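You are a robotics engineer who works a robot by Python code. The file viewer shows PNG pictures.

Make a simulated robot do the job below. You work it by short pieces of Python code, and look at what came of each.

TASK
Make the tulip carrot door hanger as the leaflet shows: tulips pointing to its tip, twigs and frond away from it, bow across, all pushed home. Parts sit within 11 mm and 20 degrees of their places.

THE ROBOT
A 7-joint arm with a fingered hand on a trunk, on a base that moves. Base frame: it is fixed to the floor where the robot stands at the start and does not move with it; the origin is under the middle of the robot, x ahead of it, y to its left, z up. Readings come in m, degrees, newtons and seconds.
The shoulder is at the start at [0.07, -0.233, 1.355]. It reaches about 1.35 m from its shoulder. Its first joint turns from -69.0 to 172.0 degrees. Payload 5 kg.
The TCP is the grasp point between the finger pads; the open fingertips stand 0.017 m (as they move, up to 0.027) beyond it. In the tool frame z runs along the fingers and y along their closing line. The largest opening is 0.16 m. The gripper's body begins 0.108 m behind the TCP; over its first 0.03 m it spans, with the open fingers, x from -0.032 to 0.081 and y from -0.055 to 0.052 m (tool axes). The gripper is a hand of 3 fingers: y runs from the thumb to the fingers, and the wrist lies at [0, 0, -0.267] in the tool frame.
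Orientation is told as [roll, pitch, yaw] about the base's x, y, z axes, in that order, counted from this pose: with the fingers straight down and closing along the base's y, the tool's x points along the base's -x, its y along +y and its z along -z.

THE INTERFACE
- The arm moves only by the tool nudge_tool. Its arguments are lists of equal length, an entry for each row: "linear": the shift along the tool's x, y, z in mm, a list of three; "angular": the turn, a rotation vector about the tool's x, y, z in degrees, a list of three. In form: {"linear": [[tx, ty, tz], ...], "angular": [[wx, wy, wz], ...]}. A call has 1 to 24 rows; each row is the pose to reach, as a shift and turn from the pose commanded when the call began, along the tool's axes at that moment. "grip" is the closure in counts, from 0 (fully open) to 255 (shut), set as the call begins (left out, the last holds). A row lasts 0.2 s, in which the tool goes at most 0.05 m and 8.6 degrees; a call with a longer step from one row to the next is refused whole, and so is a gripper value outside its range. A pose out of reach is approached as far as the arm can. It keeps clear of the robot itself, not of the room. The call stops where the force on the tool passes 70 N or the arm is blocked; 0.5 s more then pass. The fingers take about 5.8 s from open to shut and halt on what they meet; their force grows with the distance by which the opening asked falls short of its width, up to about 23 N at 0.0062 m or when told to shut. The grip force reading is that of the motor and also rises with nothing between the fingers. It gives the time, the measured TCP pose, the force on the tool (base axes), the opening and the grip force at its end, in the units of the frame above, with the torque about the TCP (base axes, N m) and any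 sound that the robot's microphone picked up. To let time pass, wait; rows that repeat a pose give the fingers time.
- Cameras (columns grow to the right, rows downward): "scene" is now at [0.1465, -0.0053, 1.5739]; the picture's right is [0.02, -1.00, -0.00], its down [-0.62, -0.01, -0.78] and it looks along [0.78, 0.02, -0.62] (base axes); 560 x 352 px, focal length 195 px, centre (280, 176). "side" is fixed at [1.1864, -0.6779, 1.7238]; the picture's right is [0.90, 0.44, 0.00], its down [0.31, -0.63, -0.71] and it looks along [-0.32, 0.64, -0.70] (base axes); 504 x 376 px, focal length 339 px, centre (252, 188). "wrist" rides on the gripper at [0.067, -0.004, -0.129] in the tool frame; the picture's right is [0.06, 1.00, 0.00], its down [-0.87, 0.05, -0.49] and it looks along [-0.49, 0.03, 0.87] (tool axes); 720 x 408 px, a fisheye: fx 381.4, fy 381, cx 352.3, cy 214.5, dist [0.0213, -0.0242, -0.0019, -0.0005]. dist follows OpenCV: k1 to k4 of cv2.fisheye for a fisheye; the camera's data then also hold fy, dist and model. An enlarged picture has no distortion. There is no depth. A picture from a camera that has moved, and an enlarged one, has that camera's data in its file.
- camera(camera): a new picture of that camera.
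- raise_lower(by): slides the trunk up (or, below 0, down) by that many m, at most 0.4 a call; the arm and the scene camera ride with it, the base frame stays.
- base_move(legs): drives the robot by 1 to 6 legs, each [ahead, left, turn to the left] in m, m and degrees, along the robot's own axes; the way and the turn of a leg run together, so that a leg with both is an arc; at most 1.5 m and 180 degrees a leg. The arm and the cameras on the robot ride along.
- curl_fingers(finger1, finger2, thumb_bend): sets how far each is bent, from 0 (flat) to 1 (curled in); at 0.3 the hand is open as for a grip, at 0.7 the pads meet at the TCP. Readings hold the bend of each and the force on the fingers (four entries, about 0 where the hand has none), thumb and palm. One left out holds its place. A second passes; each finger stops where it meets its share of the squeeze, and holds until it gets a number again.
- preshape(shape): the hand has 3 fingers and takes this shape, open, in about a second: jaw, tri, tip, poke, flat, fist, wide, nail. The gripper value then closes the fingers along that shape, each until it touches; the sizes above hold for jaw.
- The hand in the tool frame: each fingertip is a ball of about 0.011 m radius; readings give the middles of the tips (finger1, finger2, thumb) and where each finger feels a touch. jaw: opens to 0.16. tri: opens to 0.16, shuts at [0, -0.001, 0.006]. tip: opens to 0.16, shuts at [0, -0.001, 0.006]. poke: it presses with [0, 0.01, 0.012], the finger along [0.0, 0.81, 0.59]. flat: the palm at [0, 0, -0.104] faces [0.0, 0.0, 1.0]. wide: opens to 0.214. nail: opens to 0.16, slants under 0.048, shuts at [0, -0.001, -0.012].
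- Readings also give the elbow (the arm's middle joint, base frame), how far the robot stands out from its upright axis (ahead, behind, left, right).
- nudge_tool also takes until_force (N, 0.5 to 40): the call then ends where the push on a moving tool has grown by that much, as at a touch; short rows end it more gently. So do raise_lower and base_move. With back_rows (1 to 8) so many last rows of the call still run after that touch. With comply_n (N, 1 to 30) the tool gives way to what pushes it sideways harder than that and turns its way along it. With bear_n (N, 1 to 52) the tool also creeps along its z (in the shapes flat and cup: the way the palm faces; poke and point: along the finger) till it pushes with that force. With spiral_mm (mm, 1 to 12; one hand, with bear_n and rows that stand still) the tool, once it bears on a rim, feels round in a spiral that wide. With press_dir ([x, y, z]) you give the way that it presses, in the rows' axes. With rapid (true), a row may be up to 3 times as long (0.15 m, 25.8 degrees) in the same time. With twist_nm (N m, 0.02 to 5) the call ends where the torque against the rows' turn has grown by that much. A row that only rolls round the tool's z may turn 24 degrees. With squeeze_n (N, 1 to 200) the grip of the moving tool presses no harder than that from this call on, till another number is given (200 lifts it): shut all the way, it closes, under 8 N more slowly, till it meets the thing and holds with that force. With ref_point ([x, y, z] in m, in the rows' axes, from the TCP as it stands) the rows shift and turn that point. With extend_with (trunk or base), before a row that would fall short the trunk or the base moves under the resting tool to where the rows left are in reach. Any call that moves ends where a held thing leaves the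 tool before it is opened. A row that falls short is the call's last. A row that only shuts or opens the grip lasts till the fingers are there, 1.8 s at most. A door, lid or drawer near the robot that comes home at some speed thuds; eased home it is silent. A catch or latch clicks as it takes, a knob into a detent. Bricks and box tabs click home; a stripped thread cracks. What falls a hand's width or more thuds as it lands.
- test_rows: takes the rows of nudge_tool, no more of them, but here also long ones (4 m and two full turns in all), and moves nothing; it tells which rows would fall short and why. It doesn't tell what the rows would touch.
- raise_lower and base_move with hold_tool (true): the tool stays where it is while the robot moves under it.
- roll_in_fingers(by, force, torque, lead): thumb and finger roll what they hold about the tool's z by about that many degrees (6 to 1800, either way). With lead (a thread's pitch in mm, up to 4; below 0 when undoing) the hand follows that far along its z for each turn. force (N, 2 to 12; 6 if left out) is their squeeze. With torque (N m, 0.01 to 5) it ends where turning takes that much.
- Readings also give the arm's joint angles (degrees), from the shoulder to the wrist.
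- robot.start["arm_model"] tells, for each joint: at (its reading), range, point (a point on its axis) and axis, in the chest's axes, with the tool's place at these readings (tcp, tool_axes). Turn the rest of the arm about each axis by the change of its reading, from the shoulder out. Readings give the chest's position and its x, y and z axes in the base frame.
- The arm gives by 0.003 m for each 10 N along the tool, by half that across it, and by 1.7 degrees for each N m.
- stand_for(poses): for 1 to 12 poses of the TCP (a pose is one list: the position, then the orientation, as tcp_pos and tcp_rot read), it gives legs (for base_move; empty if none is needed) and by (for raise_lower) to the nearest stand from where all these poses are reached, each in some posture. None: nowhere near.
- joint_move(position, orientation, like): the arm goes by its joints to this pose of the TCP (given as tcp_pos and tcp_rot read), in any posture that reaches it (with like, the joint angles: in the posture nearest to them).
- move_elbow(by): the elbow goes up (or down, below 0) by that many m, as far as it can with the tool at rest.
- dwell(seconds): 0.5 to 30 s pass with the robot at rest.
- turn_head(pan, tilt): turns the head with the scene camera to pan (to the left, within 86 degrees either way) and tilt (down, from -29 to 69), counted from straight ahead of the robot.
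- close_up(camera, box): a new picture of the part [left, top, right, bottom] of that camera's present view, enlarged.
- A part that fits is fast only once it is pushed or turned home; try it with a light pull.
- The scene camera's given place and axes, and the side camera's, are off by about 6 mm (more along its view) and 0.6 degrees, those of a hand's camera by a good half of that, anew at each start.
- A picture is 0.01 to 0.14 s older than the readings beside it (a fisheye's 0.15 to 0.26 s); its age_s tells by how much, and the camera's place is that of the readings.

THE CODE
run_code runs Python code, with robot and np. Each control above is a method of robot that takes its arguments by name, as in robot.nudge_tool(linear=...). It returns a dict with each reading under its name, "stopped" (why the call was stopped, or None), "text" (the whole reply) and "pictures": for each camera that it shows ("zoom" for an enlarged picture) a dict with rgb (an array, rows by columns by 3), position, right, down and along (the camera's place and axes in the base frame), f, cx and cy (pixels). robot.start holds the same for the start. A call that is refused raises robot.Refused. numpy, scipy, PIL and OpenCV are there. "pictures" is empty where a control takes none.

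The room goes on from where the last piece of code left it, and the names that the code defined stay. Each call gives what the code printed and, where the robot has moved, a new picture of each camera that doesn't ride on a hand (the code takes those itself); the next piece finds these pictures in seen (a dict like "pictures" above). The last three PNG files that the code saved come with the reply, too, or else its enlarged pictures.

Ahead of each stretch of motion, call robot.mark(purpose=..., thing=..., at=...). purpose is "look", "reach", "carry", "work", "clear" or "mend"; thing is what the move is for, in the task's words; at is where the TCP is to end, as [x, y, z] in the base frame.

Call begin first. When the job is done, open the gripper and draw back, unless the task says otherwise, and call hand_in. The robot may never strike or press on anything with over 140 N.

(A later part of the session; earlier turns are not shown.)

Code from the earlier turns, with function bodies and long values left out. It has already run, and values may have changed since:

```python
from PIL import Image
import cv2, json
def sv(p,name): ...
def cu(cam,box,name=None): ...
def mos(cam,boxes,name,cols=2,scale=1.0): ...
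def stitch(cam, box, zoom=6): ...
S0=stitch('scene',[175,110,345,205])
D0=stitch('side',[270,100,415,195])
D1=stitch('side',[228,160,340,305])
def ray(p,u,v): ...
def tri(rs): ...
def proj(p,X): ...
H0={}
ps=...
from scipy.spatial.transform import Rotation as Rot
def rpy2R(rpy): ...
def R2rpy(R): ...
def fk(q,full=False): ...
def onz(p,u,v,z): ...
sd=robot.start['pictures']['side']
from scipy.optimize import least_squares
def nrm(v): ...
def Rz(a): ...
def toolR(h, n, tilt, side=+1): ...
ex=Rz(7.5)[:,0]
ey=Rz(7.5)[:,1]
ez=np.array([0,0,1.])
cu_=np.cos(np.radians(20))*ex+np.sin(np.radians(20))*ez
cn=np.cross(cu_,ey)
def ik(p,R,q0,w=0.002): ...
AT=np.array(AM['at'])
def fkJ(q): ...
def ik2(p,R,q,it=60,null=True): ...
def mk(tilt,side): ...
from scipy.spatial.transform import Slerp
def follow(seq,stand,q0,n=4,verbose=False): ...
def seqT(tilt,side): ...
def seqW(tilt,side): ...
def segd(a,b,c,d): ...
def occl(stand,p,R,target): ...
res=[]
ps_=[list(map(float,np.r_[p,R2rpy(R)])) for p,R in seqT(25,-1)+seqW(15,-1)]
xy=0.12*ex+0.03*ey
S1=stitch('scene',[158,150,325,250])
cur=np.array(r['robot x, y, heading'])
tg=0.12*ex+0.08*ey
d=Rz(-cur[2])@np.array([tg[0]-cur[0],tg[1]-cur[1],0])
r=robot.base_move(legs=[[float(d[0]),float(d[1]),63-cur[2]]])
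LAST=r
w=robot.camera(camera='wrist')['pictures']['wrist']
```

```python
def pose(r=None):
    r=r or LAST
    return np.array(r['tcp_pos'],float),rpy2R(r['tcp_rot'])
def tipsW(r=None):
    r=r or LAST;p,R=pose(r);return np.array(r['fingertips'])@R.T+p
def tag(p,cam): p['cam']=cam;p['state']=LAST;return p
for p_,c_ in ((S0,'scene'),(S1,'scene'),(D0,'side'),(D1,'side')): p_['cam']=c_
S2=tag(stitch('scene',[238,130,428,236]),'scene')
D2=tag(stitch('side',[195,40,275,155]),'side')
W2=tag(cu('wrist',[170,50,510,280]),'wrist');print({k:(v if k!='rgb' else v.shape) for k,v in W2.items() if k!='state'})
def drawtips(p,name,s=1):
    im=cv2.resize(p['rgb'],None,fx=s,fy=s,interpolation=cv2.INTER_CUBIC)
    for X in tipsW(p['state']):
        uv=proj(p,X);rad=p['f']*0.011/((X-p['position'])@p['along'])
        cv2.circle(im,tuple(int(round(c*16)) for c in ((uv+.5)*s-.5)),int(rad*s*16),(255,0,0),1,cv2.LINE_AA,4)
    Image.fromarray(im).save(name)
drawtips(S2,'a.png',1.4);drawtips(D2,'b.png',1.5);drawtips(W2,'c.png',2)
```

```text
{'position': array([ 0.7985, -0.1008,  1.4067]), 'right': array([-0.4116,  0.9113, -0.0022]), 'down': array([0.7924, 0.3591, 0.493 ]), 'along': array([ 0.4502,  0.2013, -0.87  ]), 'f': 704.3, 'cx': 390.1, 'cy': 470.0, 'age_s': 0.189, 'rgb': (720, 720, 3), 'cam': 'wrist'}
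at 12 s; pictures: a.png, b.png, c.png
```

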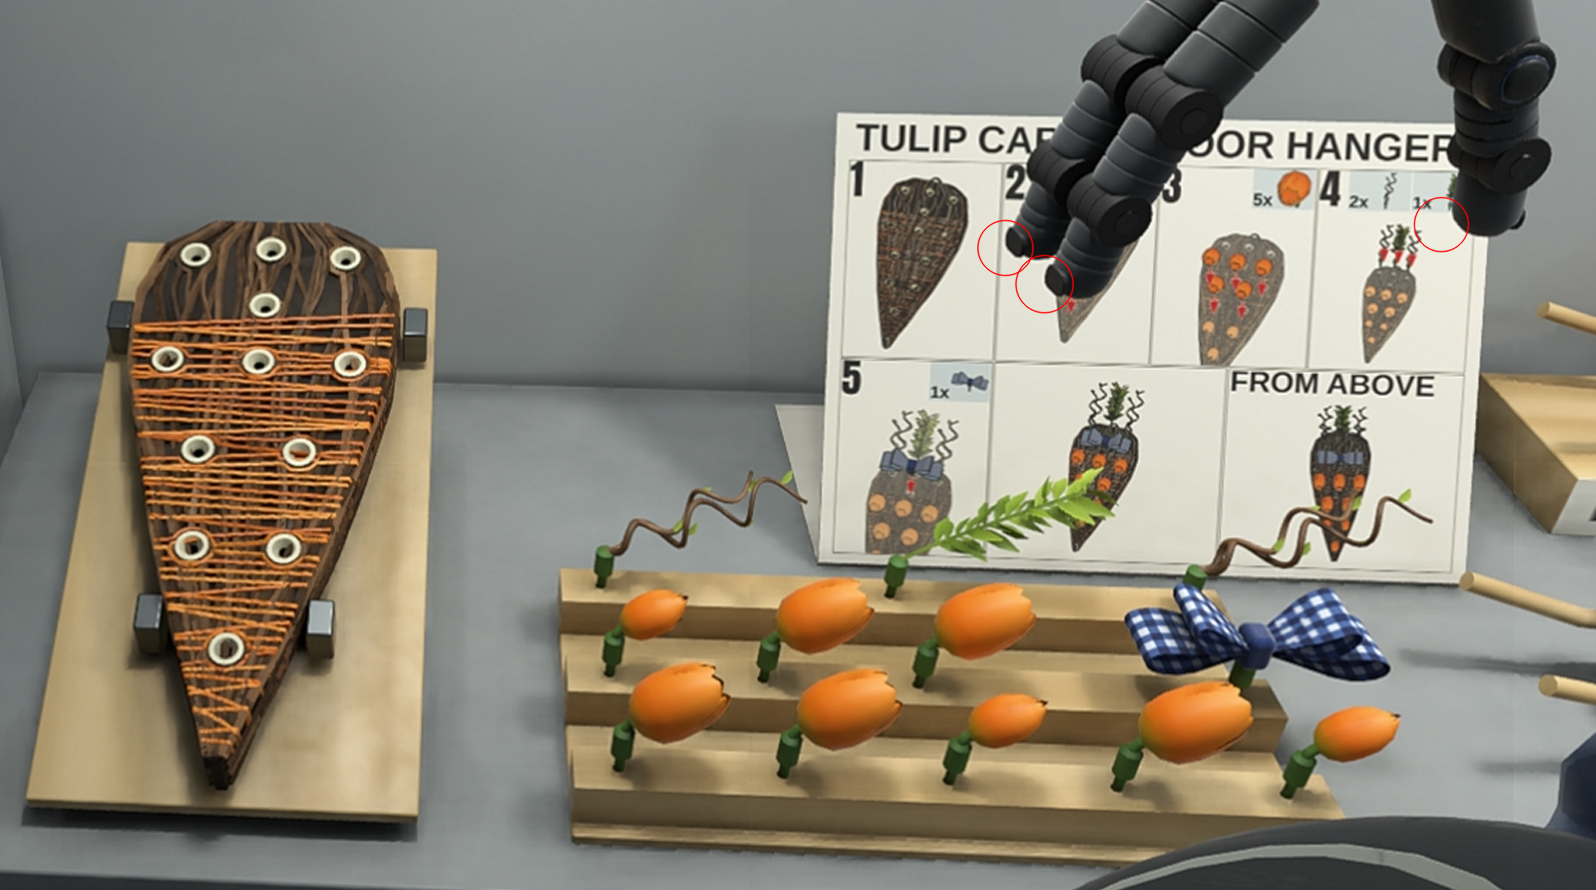

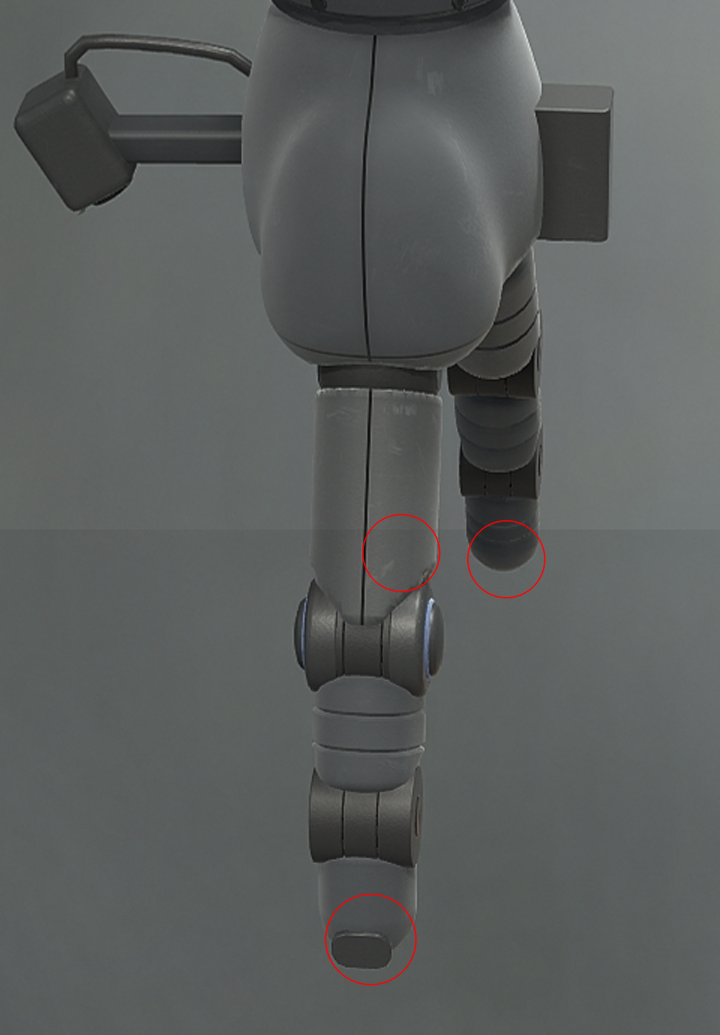

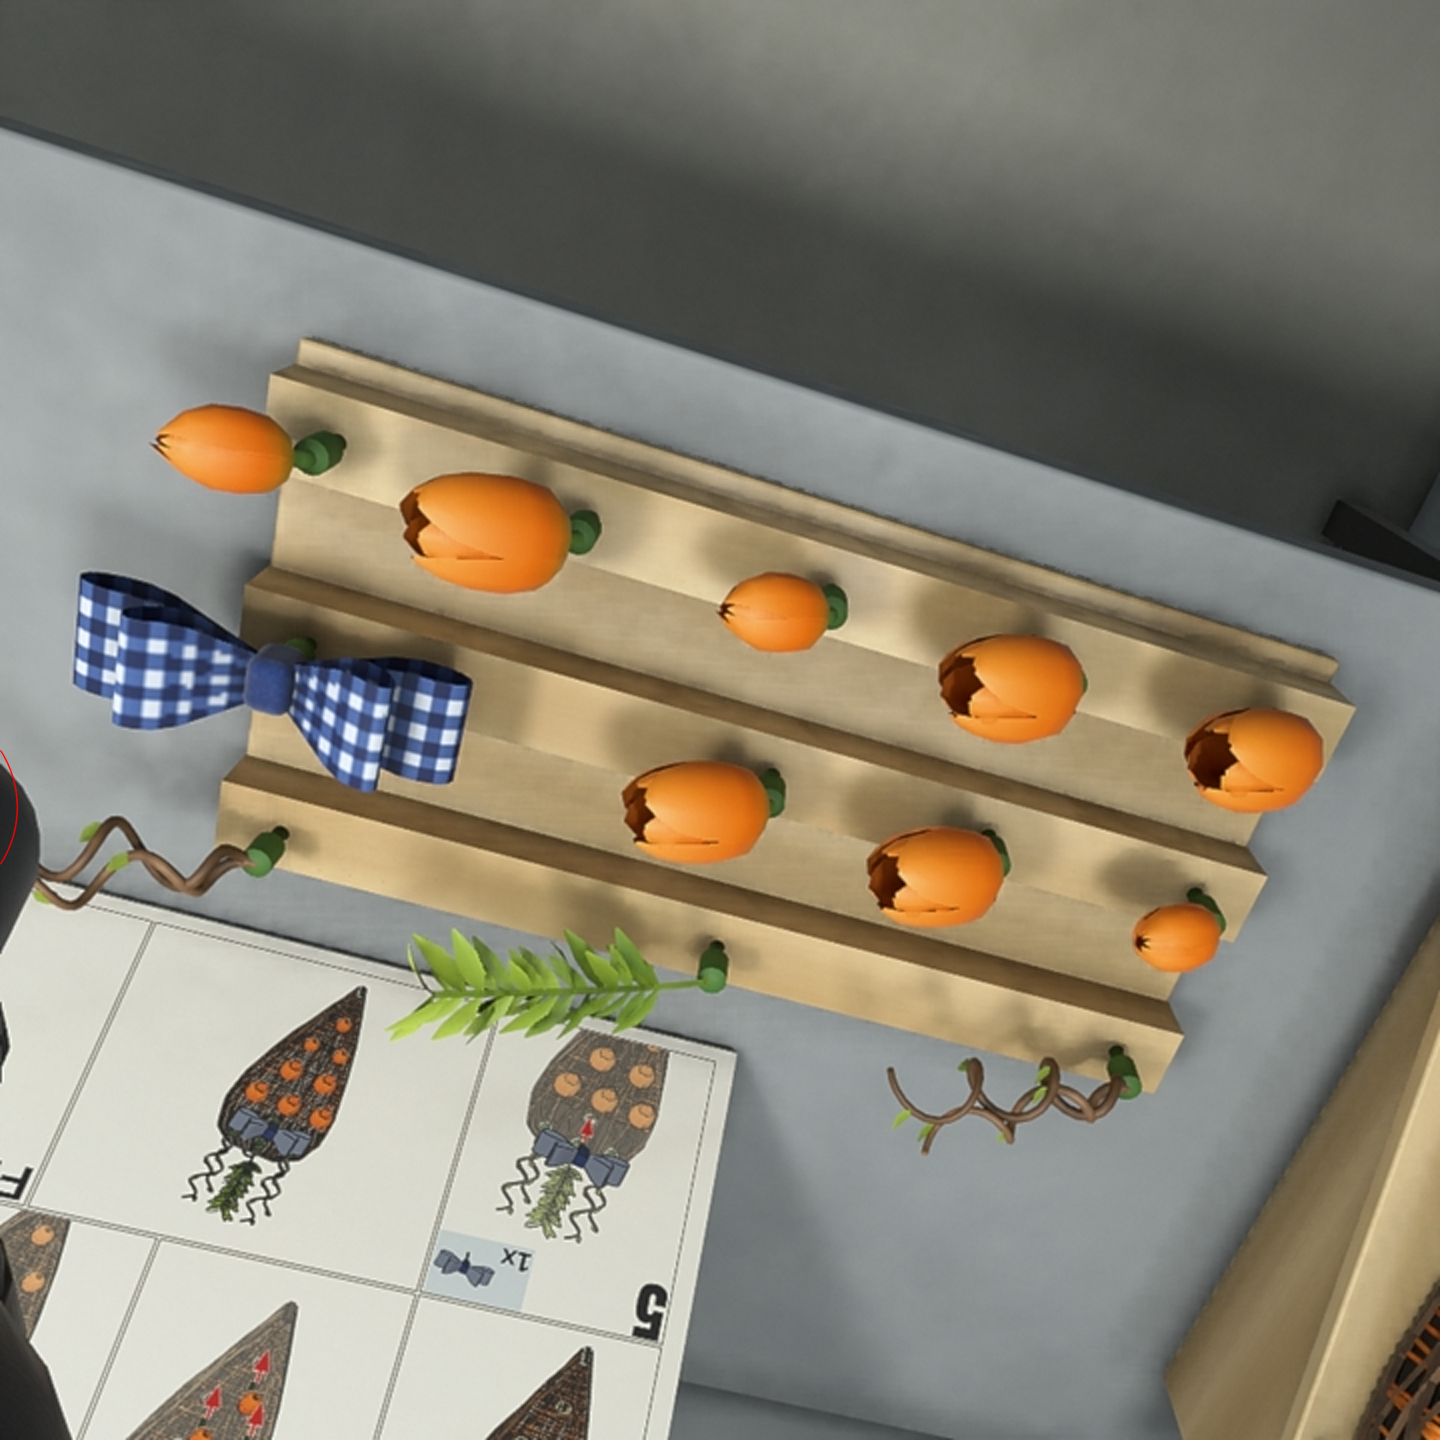

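```python
from scipy import ndimage as ndi
def headmask(p,uv,rad):
    im=p['rgb'].astype(float);R_,G_,B_=im[...,0],im[...,1],im[...,2]
    m=((R_-B_)>0.58*R_)&(R_>1.28*G_)&(R_>25)
    m|=((R_-B_)>0.7*R_)&(R_>1.05*G_)&(R_>90)
    yy,xx=np.mgrid[:m.shape[0],:m.shape[1]]
    m&=(xx-uv[0])**2+(yy-uv[1])**2<rad**2
    m=ndi.binary_opening(m,iterations=1)
    l,n=ndi.label(m)
    if n==0: return None
    near=(xx-uv[0])**2+(yy-uv[1])**2<(rad*0.5)**2
    k=np.argmax(ndi.sum(m&near,l,range(1,n+1)))+1
    hull=cv2.convexHull(np.argwhere(l==k)[:,::-1].astype(np.int32))
    return hull
def headc(p,uv,rad):
    h=headmask(p,uv,rad)
    M=cv2.moments(h);return np.array([M['m10'],M['m01']])/M['m00'],h
def ring(p,uv,rad):
    im=p['rgb'].astype(float);mn=im.min(2);mx=im.max(2)
    yy,xx=np.mgrid[:mn.shape[0],:mn.shape[1]]
    roi=(xx-uv[0])**2+(yy-uv[1])**2<rad**2
    top=np.percentile(mn[roi],97)
    m=(mn>0.72*top)&(mn>0.7*mx)&roi
    l,n=ndi.label(m,np.ones((3,3)));k=np.argmax(ndi.sum(m,l,range(1,n+1)))+1
    hull=cv2.convexHull(np.argwhere(l==k)[:,::-1].astype(np.int32))
    M=cv2.moments(hull);return np.array([M['m10'],M['m01']])/M['m00'],hull
def pxr(p,X,r): return p['f']*r/((np.array(X)-p['position'])@p['along'])
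HD={k.split()[0]:tri([ray(S0,*a),ray(D1,*b)])[0] for k,(a,b) in ps.items() if 'head' in k}
OBS=[]  # (pic,name,uv,sigma)
vis=[]
def addheads(p,q=None,keys=None,sig=1.5):
    q=q or p;im=p['rgb'].copy()
    for k in keys or HD:
        X=HD[k];rad=pxr(p,X,0.04 if k[0]=='T' else 0.032)
        uv,h=headc(p,proj(q,X),rad);uv,h=headc(p,uv,rad)
        OBS.append((p,k,uv,sig));cv2.polylines(im,[h],True,(0,0,255),1)
    return im
def addrings(p,q=None,keys=None,sig=0.5):
    q=q or p;im=p['rgb'].copy()
    for k in keys or H0:
        X=H0[k];uv,h=ring(p,proj(q,X),pxr(p,X,0.018));uv,h=ring(p,uv,pxr(p,X,0.014))
        OBS.append((p,k,uv,sig));cv2.polylines(im,[h],True,(0,0,255),1)
    return im
def mont(ims,name,H=520,cols=2):
    ims=[cv2.resize(i,None,fx=H/i.shape[0],fy=H/i.shape[0],interpolation=cv2.INTER_CUBIC) for i in ims]
    rows=[np.hstack([i[:H] for i in ims[j:j+cols]]) for j in range(0,len(ims),cols)]
    W=max(r_.shape[1] for r_ in rows)
    Image.fromarray(np.vstack([np.pad(r_,((0,0),(0,W-r_.shape[1]),(0,0))) for r_ in rows])).save(name)
mont([addheads(p_) for p_ in (S0,D1,S2,W2)],'a.png')
mont([addrings(p_) for p_ in (S0,D0,S1,S2)],'b.png')

from scipy.interpolate import CubicSpline,PchipInterpolator
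def rows_from(plist,Rlist,ref=None):
    p0,Ra=ref or pose()
    return [(Ra.T@(p-p0)*1000).round(2).tolist() for p in plist],[np.degrees(Rot.from_matrix(Ra.T@R).as_rotvec()).round(3).tolist() for R in Rlist]
def plan(way,step=0.04,astep=7.0,blend=0.04,ease=True):
    # way: [(p,R),...]; rounded polyline from the present pose
    P_=[pose()[0]]+[np.array(w_[0],float) for w_ in way];Rs=[pose()[1]]+[w_[1] for w_ in way]
    L=[max(np.linalg.norm(P_[i+1]-P_[i])/step,np.degrees(Rot.from_matrix(Rs[i].T@Rs[i+1]).magnitude())/astep,1e-3) for i in range(len(way))]
    T=np.r_[0,np.cumsum(L)];sl=Slerp(T,Rot.from_matrix(Rs));P_=np.array(P_)
    def at(t):
        wd=min(blend/step,t,T[-1]-t);ts=np.clip(t+np.linspace(-wd,wd,11),0,T[-1])
        return np.array([np.interp(ts,T,P_[:,j]).mean() for j in range(3)]),sl(ts).mean().as_matrix()
    n=int(np.ceil(T[-1]+(1.6 if ease else 0)))
    wts=np.ones(n)
    if ease and n>=4: wts[[0,-1]]=0.4;wts[[1,-2]]=0.8
    elif ease and n==3: wts[[0,-1]]=0.6
    ts=np.cumsum(wts)/wts.sum()*T[-1]
    pr=[at(min(t,T[-1])) for t in ts]
    return rows_from([a for a,b in pr],[b for a,b in pr])
def brief(r):
    ks=['clock','tcp_pos','tcp_rot','wrist_force','moment','finger_gap','grip_force','finger forces','fingertips','joint angles']
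    skip=ks+['shape','bend','elbow','trunk travel','robot x','stands out','chest','head pan']
    print('; '.join(f"{k} {np.array(r[k]).tolist()}" for k in ks if k in r),'| stopped',r['stopped'],[l for l in r['text'].split('\n') if not any(l.startswith(s) for s in skip)])
def nud(lin,ang=None,**kw):
    global LAST
    if ang is None: ang=[[0,0,0]]*len(lin)
    r=robot.nudge_tool(linear=lin,angular=ang,**kw);LAST=r;brief(r);return r
def go(way,step=0.04,astep=7.0,blend=0.04,ease=True,test=False,**kw):
    lin,ang=plan(way,step,astep,blend,ease)
    if test: print(len(lin),robot.test_rows(linear=lin,angular=ang)['text']);return
    r=nud(lin,ang,**kw);p,R=pose()
    print('   err mm',((p-way[-1][0])*1000).round(1),'deg',np.degrees(Rot.from_matrix(R@way[-1][1].T).as_rotvec()).round(1))
    return r
Rp=toolR(-ey,ez,30,-1)
go([(HD['B2']-Rp[:,2]*0.09,Rp)],test=True)
```

```text
14 every row is in reach
fingertips at the last pose, as now bent (base frame): [[0.824, -0.035, 1.036], [0.821, -0.01, 1.021], [1.003, 0.002, 1.029]]
at 12 s; pictures: scene, side, a.png, b.png
```

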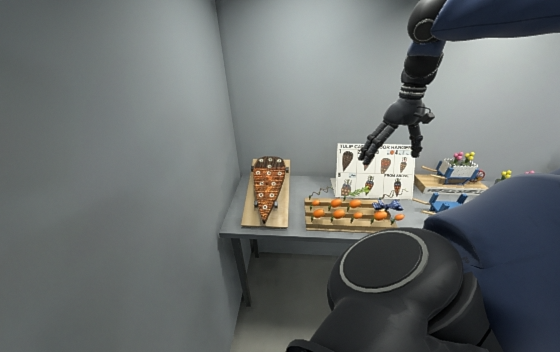

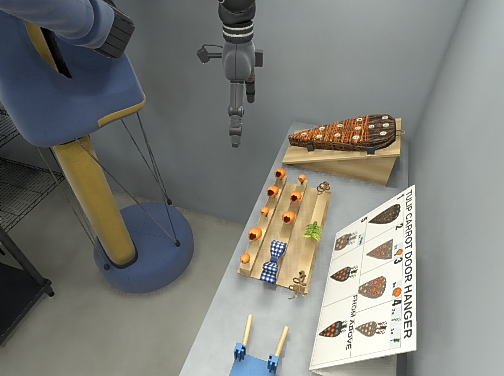

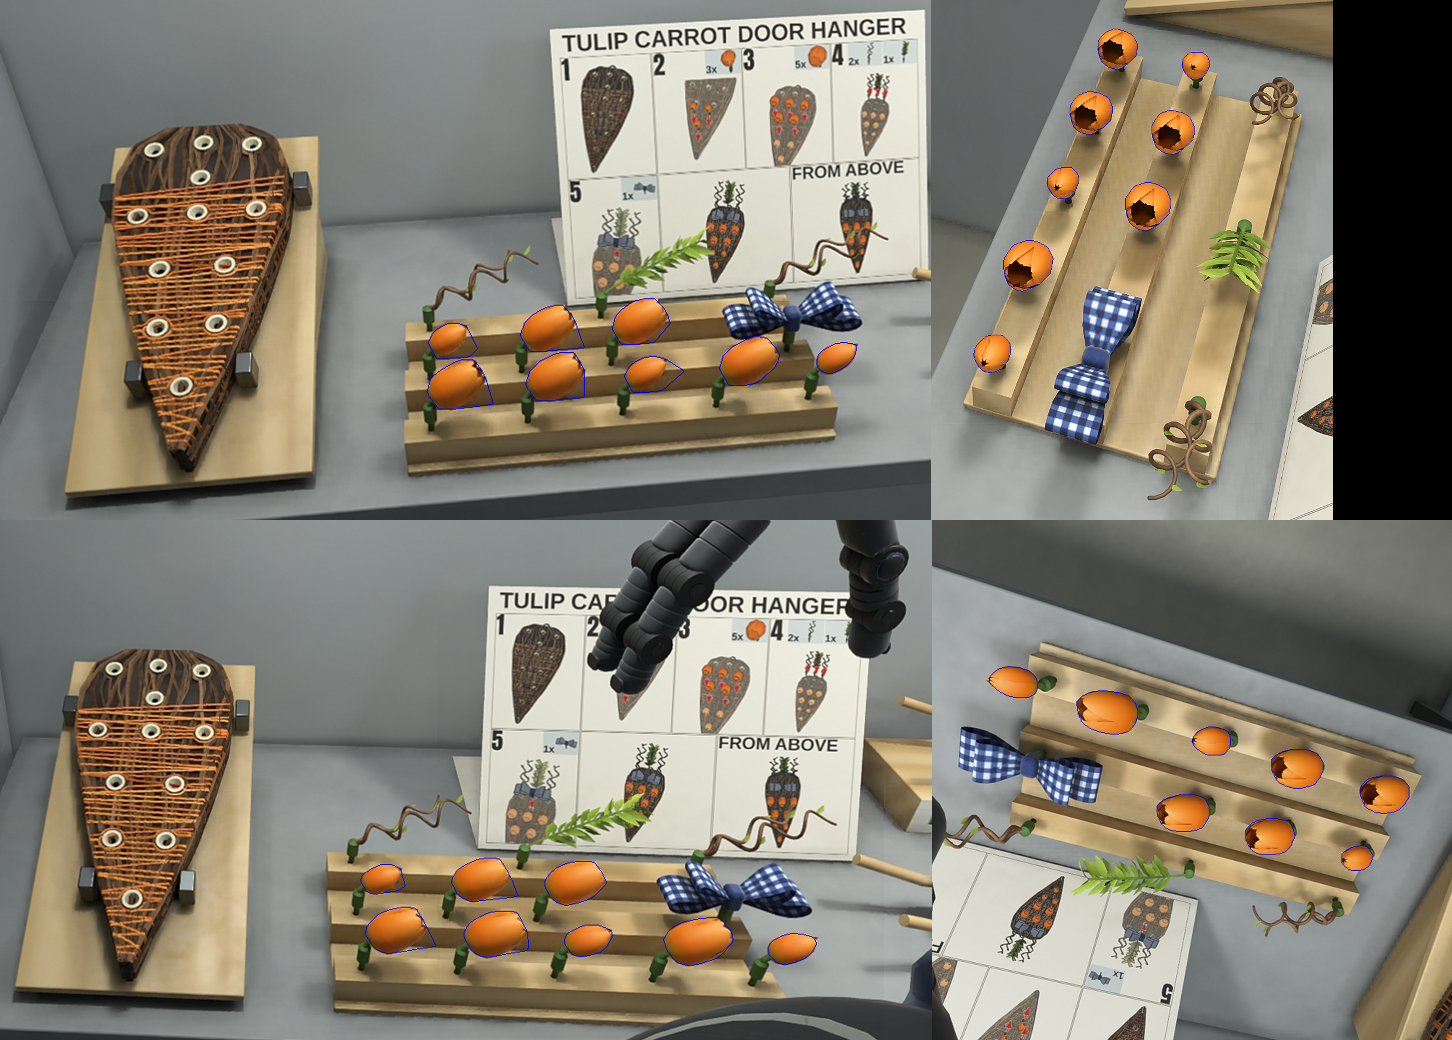

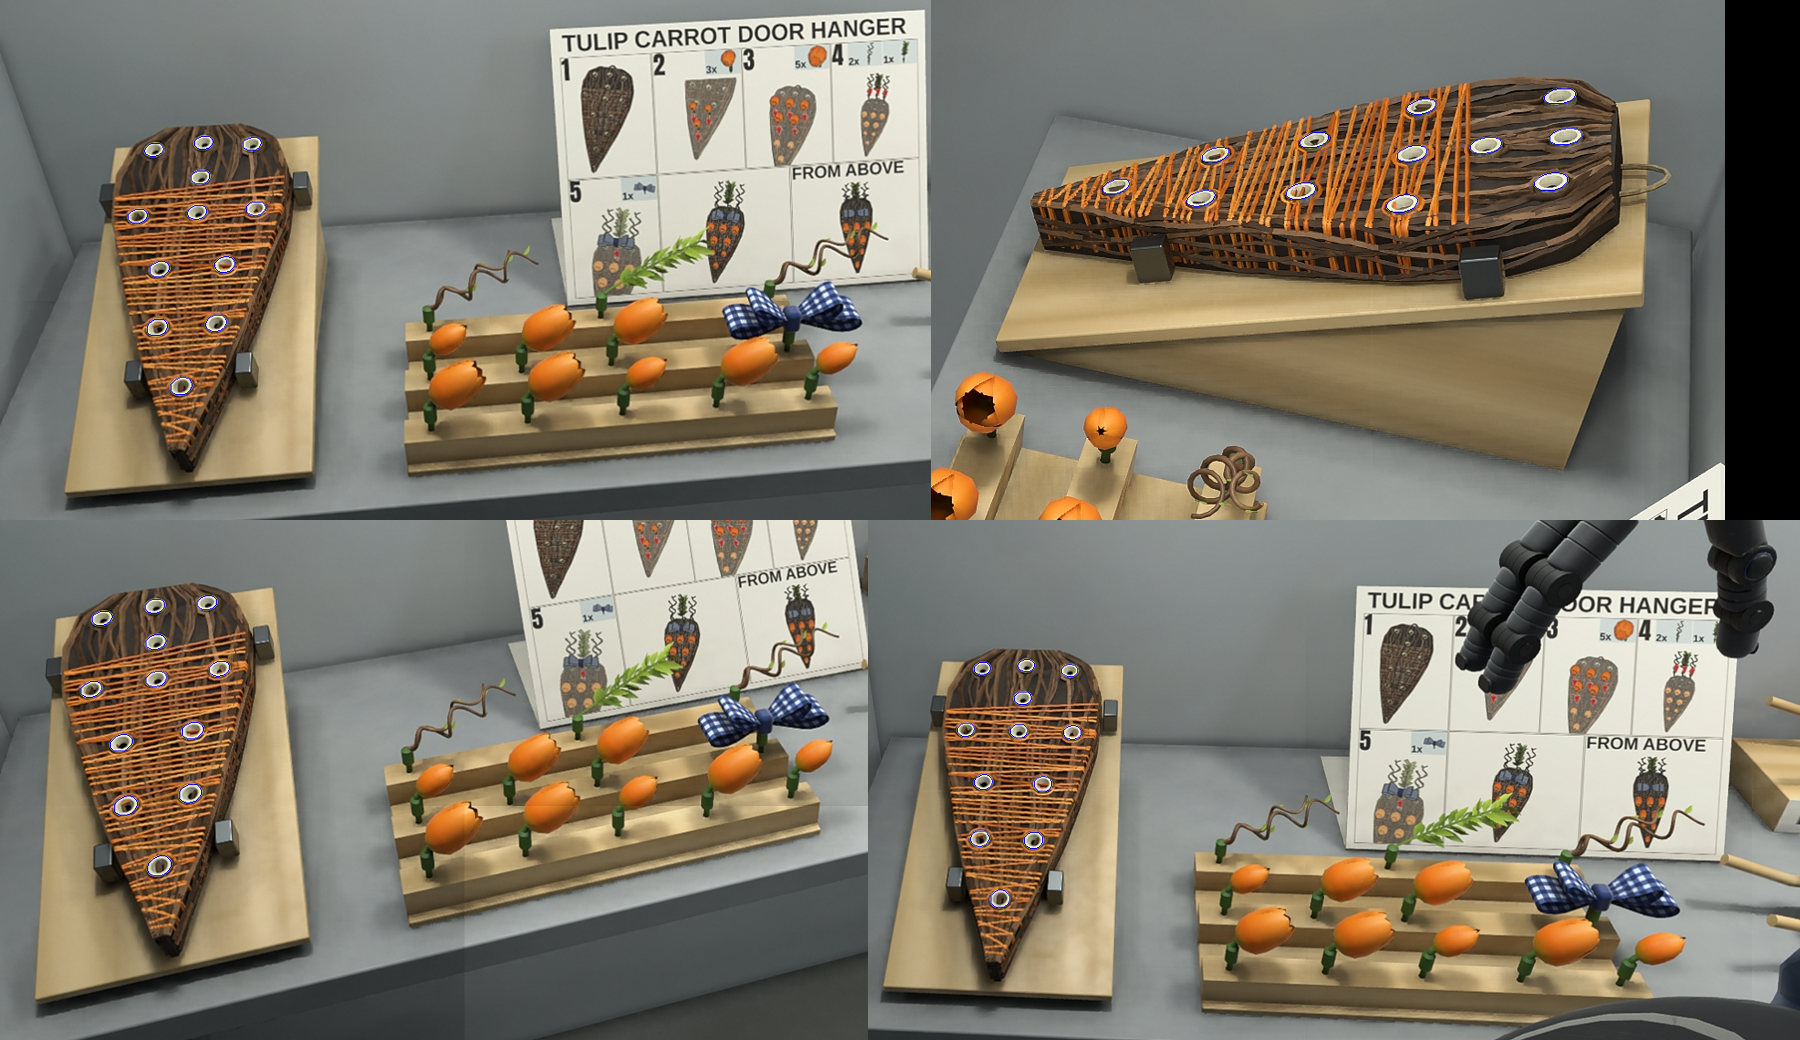

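```python
def headmask(p,uv,rad):
    im=p['rgb'].astype(float);R_,G_,B_=im[...,0],im[...,1],im[...,2]
    m=((R_-B_)>0.62*R_)&(R_>1.48*G_)&(R_>15)
    m|=((R_-B_)>0.74*R_)&(R_>1.05*G_)&(R_>90)
    m|=((R_-B_)>0.56*R_)&(R_>1.3*G_)&(R_>200)
    yy,xx=np.mgrid[:m.shape[0],:m.shape[1]]
    m&=(xx-uv[0])**2+(yy-uv[1])**2<rad**2
    m=ndi.binary_opening(m,iterations=1)
    l,n=ndi.label(m)
    near=(xx-uv[0])**2+(yy-uv[1])**2<(rad*0.5)**2
    k=np.argmax(ndi.sum(m&near,l,range(1,n+1)))+1
    return cv2.convexHull(np.argwhere(l==k)[:,::-1].astype(np.int32))
OBS=[o for o in OBS if o[1] in H0]
ims=[addheads(p_) for p_ in (S0,D1,S2,W2)]
def G(mm): return int(round(255*(1-mm/160)))
tgt=HD['B2']-Rp[:,2]*0.08
robot.mark(purpose='reach',thing='tulip bud',at=HD['B2'].tolist())
go([(tgt,Rp)],grip=G(45))
w=robot.camera(camera='wrist')['pictures']['wrist'];sv(w,'a.png')
W3=tag(cu('wrist',[170,20,540,390]),'wrist');drawtips(W3,'b.png',2)
def look(cam,X,half,zoom=6):
    # enlarged picture round the point X, half = half width in m
    b=robot.camera(camera=cam)['pictures'][cam]
    if cam=='wrist':
        d=np.array(X)-b['position'];v=np.array([d@b['right'],d@b['down'],d@b['along']]);th=np.arctan2(np.hypot(v[0],v[1]),v[2])
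        uv=np.array([b['cx'],b['cy']])+b['f']*th*v[:2]/max(1e-9,np.hypot(v[0],v[1]));h=b['f']*half/np.linalg.norm(d)
        return tag(cu(cam,[int(max(0,uv[0]-h)),int(max(0,uv[1]-h)),int(min(720,uv[0]+h)),int(min(408,uv[1]+h))]),cam)
    uv=proj(b,X);h=pxr(b,X,half)
    return tag(stitch(cam,[int(uv[0]-h),int(uv[1]-h),int(uv[0]+h),int(uv[1]+h)],zoom),cam)
S3=look('scene',pose()[0],0.12);D3=look('side',pose()[0],0.12)
drawtips(S3,'t1.png',3);drawtips(D3,'t2.png',2)
mont([np.array(Image.open(n)) for n in ('t1.png','t2.png')],'c.png',H=850)
import os;os.remove('t1.png');os.remove('t2.png')
```

```text
clock 16.0; tcp_pos [0.9134, -0.0127, 1.0246]; tcp_rot [0.1, 30.3, 97.5]; wrist_force [-0.3, 0.0, 0.4]; moment [0.02, -0.02, -0.01]; finger_gap 0.0454; grip_force 0.0; finger forces [0.0, 0.0, 0.1, 0.0, 0.0, 0.0]; fingertips [[0.0152, 0.0332, 0.0056], [-0.0151, 0.0336, 0.0061], [-0.0008, -0.0339, 0.0051]]; joint angles [-4.8, 125.4, -34.8, 124.3, -69.4, 6.0, -9.4] | stopped None ["joints allow a turn about the tool's z of: [180.0, -160.0]"]
   err mm [0.8 0.8 1.7] deg [-0.3  0.  -0.1]
at 16 s; pictures: scene, side, a.png, b.png, c.png
```

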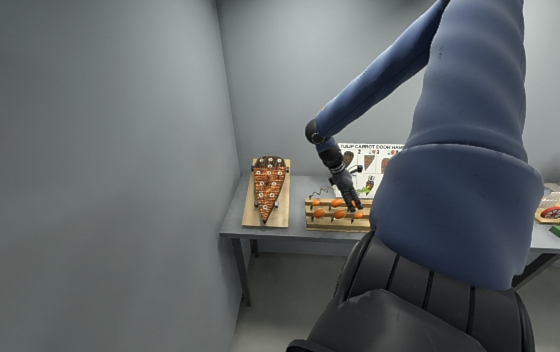

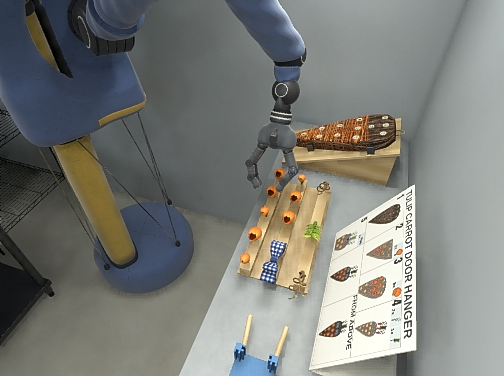

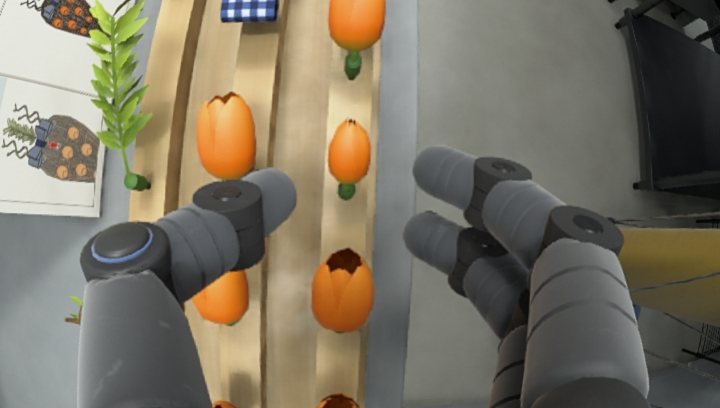

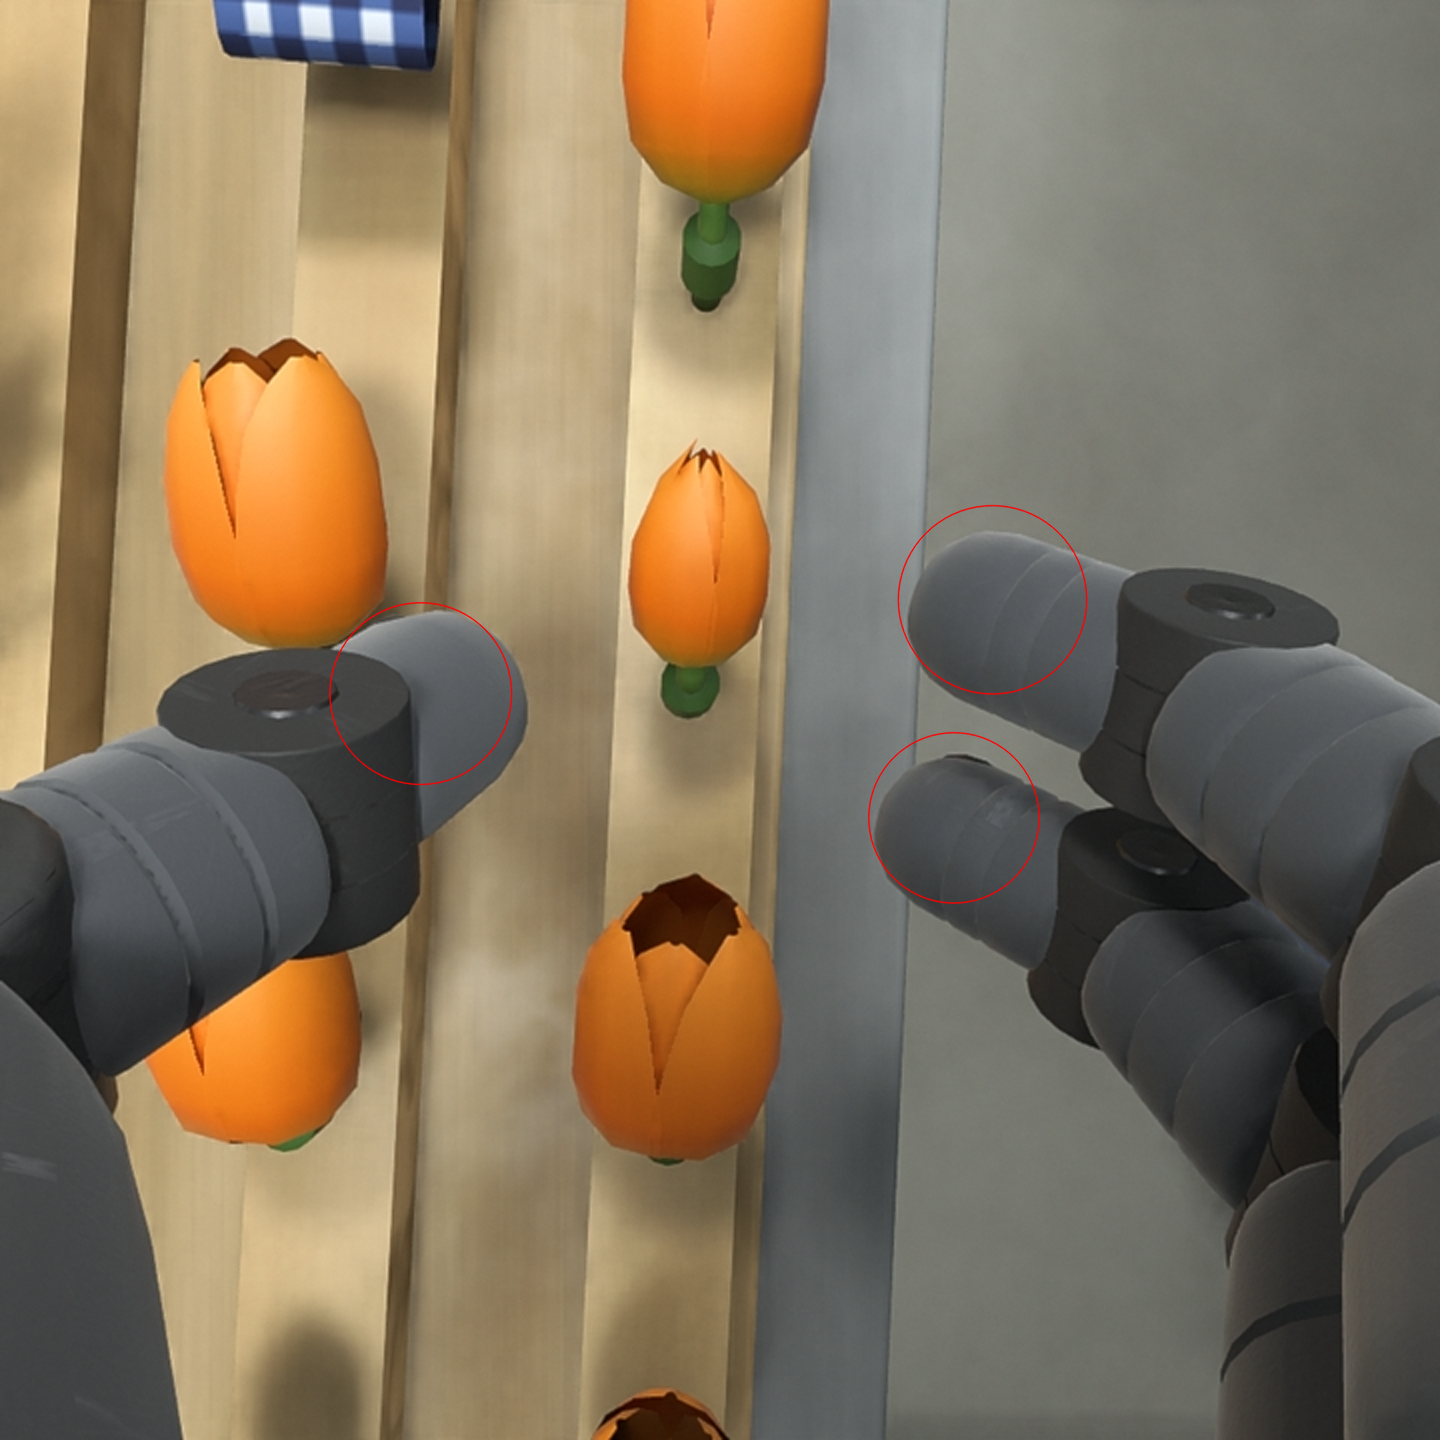

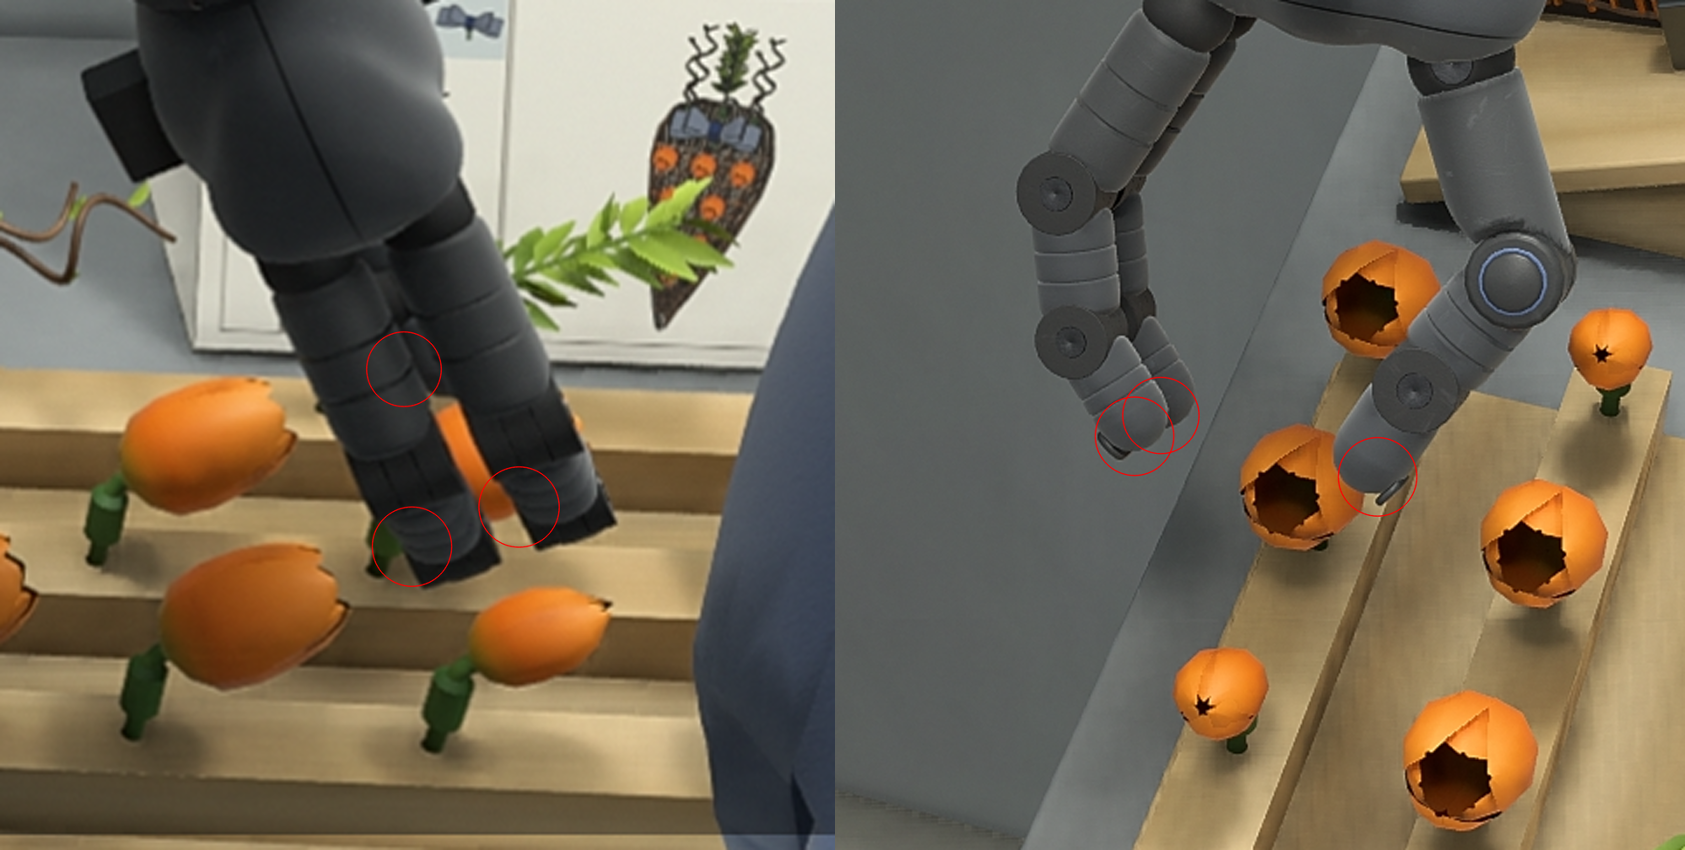

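```python
def camR(p): return np.array([p['right'],p['down'],p['along']]).T
for p_ in (W2,W3):
    t_,R_=pose(p_['state']);print(R_.T@(p_['position']-t_),Rot.from_matrix(R_.T@camR(p_)).as_euler('xyz',degrees=True))
ims.append(addheads(W3,keys=['B2','T2','T5'],sig=2.0))
TIP=[]
def addtip(p,i,offmm=None,uv=None,smm=0.8):
    X=tipsW(p['state'])[i];k=pxr(p,X,0.001)
    TIP.append((p,X,np.array(uv) if uv is not None else proj(p,X)+np.array(offmm)*k,smm*k))
addtip(W3,0,uv=(498.3,309.8),smm=.5);addtip(W3,1,uv=(477.3,418.8),smm=.5);addtip(W3,2,uv=(215.8,352.8),smm=.8)
addtip(D3,0,(-.85,-5.7));addtip(D3,2,(-.85,-5.9));addtip(D2,1,(-1.1,-6.8));addtip(D2,2,(-1,-7.5),smm=1.2)
addtip(S3,0,(9.4,-5.5),smm=1.5);addtip(S3,1,(9.4,-5.5),smm=1.5);addtip(S2,0,(13.4,-5),smm=1.2);addtip(S2,2,(18,-7.7),smm=1.5)
def man(p,s,d,sig=1.0):
    for k,uv in d.items(): OBS.append((p,k,(np.array(uv,float)+.5)/s-.5,sig))
man(W2,2,{'r1FL':(1356,707),'r3FL':(1184,1035),'r3BL':(1153,1093),'r2FR':(246,585),'r1FR':(271,375),'frond':(710,979),'tw2':(259,863),'lfBL':(737,1052),'knot':(268,684)})
man(S2,1.4,{'r1FL':(571,787),'r3FL':(560,601),'r3BL':(559,568),'r2FR':(1287,718),'frond':(897,562),'tw2':(1196,572),'tw1':(604,552),'lfBL':(818,562),'B2base':(952,781),'T3base':(1118,787)})
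man(D1,1,{'frond':(524,376),'tw2':(447,672),'r1FR':(70,648),'r3BL':(617,152),'B2base':(229,337)})
man(S0,1,{'frond':(659,322),'tw2':(844,311),'r1FR':(917,447),'r1FL':(444,487),'r3BL':(445,354),'tw1':(469,339)})
man(W3,2,{'T3base':(706,300)},1.5)
OBS=[o for o in OBS if o[1]!='knot']
CAL={c:np.zeros(6) for c in ('scene','side','wrist')}
def corr(p,c=None,extra=None):
    c=CAL[p['cam']] if c is None else c
    if extra is not None: c=c+extra
    R=camR(p);R2=R@Rot.from_rotvec(np.radians(c[3:])).as_matrix()
    q=dict(p);q.update(position=p['position']+R@c[:3]/1000,right=R2[:,0],down=R2[:,1],along=R2[:,2]);return q
PTS={}
def bundle(show=True):
    global CAL
    names=sorted({o[1] for o in OBS if sum(1 for b in OBS if b[1]==o[1])>1})
    for k in names:
        if k not in PTS: PTS[k]=tri([ray(corr(o[0]),*o[2]) for o in OBS if o[1]==k])[0]
    pics=[]
    for o in OBS+TIP:
        if not any(o[0] is p for p in pics): pics.append(o[0])
    cams=list(CAL);SG={'scene':[6,6,9,.6,.6,.6],'side':[6,6,9,.6,.6,.6],'wrist':[3,3,5,.35,.35,.35]}
    def esig(p):
        if p['cam']=='side': return np.array([.01]*3+[.001]*3)
        if p['cam']=='scene': return np.array([.4]*3+[.04]*3) if 'state' in p else np.array([2]*3+[.2]*3)
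        return np.array([.3]*3+[.07]*3)
    grp=[([names.index(o[1]) for o in OBS if o[0] is p and o[1] in names],np.array([o[2] for o in OBS if o[0] is p and o[1] in names]+[o[2] for o in TIP if o[0] is p]).reshape(-1,2),
          np.array([o[3] for o in OBS if o[0] is p and o[1] in names]+[o[3] for o in TIP if o[0] is p]),np.array([o[1] for o in TIP if o[0] is p]).reshape(-1,3)) for p in pics]
    X0=np.array([PTS[k] for k in names]);npic=len(pics)
    def f(x,parts=False):
        C=x[:18].reshape(3,6);E=x[18:18+6*npic].reshape(-1,6);X=X0+x[18+6*npic:].reshape(-1,3)/1000;out=[]
        for p,e,(idx,uv,sg,fx) in zip(pics,E,grp):
            q=corr(p,C[cams.index(p['cam'])],e*esig(p));out.append(((proj(q,np.vstack([X[idx],fx]))-uv)/sg[:,None]).ravel())
        if parts: return out
        return np.concatenate(out+[(C/np.array([SG[c] for c in cams])).ravel(),E.ravel()])
    x0=np.r_[np.concatenate([CAL[c] for c in cams]),np.zeros(6*npic+3*len(names))]
    s=least_squares(f,x0,loss='soft_l1',f_scale=2,max_nfev=25)
    for i,c in enumerate(cams): CAL[c]=s.x[6*i:6*i+6]
    X=X0+s.x[18+6*npic:].reshape(-1,3)/1000
    sd_=np.sqrt(np.diag(np.linalg.inv(s.jac.T@s.jac)))
    for k,x in zip(names,X): PTS[k]=x
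    print({c:CAL[c].round(2).tolist() for c in CAL},sd_[:18].round(2))
    print([(p['cam'],round(float(np.sqrt(np.mean(o**2))),1)) for p,o in zip(pics,f(s.x,True))])
    if show:
        for k,x,e in zip(names,X,sd_[18+6*npic:].reshape(-1,3)): print(k,x,e.round(1))
bundle()
mont(ims,'a.png')
```

```text
[ 0.0659 -0.0048 -0.1305] [-29.3497  -0.0124  86.3916]
[ 0.0673 -0.0036 -0.1296] [-29.4599   0.1313  86.4829]
{'scene': [-2.85, 2.33, 15.07, -0.18, -0.19, 0.1], 'side': [3.69, 6.17, 0.48, -0.02, -0.19, 0.02], 'wrist': [-1.59, -1.44, -0.82, 0.35, 0.35, -0.05]} [2.35 2.43 2.44 0.16 0.17 0.17 3.07 2.85 2.65 0.17 0.18 0.15 0.75 0.72 1.04 0.15 0.15 0.19]
[('scene', 0.5), ('side', 0.1), ('scene', 0.1), ('scene', 0.4), ('side', 0.3), ('wrist', 0.3), ('wrist', 0.6), ('side', 0.8), ('side', 0.5), ('scene', 1.1)]
B1 [0.9689 0.1398 0.9441] [1.  1.1 1.5]
B2 [ 0.9187 -0.0483  0.9442] [0.6 0.6 1.2]
B2base [ 0.916  -0.0286  0.8969] [0.8 0.8 1.3]
B3 [ 0.9431 -0.2262  0.9436] [1.  0.8 1.2]
T1 [0.8955 0.1236 0.9487] [0.9 1.  1.4]
T2 [0.9075 0.0346 0.9487] [0.6 0.7 1.3]
T3 [ 0.9321 -0.1436  0.9485] [0.8 0.7 1.2]
T3base [ 0.9274 -0.116   0.8971] [0.9 0.9 1.7]
T4 [0.9819 0.0447 0.9483] [0.9 0.9 1.4]
T5 [ 0.9943 -0.0448  0.9487] [0.7 0.7 1.2]
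b0 [0.8897 0.3721 0.9495] [1.4 1.4 1.8]
bL [0.9476 0.4071 0.9721] [1.5 1.6 1.8]
bR [0.9549 0.3539 0.9719] [1.4 1.4 1.7]
bow [1.1207 0.4033 1.0344] [1.6 1.8 1.7]
frond [ 1.0695 -0.0076  0.9243] [0.8 0.9 1.3]
lfBL [1.1332 0.03   0.8662] [2.3 1.2 2.8]
r1FL [0.8736 0.1745 0.8949] [1.2 1.1 1.8]
r1FR [ 0.9284 -0.2319  0.8939] [0.9 0.8 1.3]
r2FR [ 1.0022 -0.2215  0.8958] [1.7 1.1 2.4]
r3BL [1.0587 0.1989 0.8964] [1.1 1.2 1.7]
r3FL [1.0272 0.1953 0.8954] [1.7 1.3 2.3]
tL [1.0104 0.4196 0.9955] [1.6 1.7 1.8]
tR [1.0188 0.3584 0.9953] [1.4 1.5 1.6]
tw1 [1.0491 0.1715 0.9208] [6.5 1.3 5.2]
tw2 [ 1.0937 -0.1848  0.9235] [1.  0.9 1.3]
uL [1.0701 0.4548 1.0187] [1.7 1.9 1.9]
uM [1.0778 0.3976 1.0186] [1.5 1.7 1.7]
uR [1.0857 0.3403 1.0184] [1.3 1.6 1.6]
wL [1.153  0.458  1.0487] [1.7 2.  1.9]
wM [1.1654 0.4094 1.0507] [1.6 1.9 1.7]
wR [1.1666 0.3592 1.0486] [1.5 1.8 1.6]
at 16 s; pictures: a.png
```

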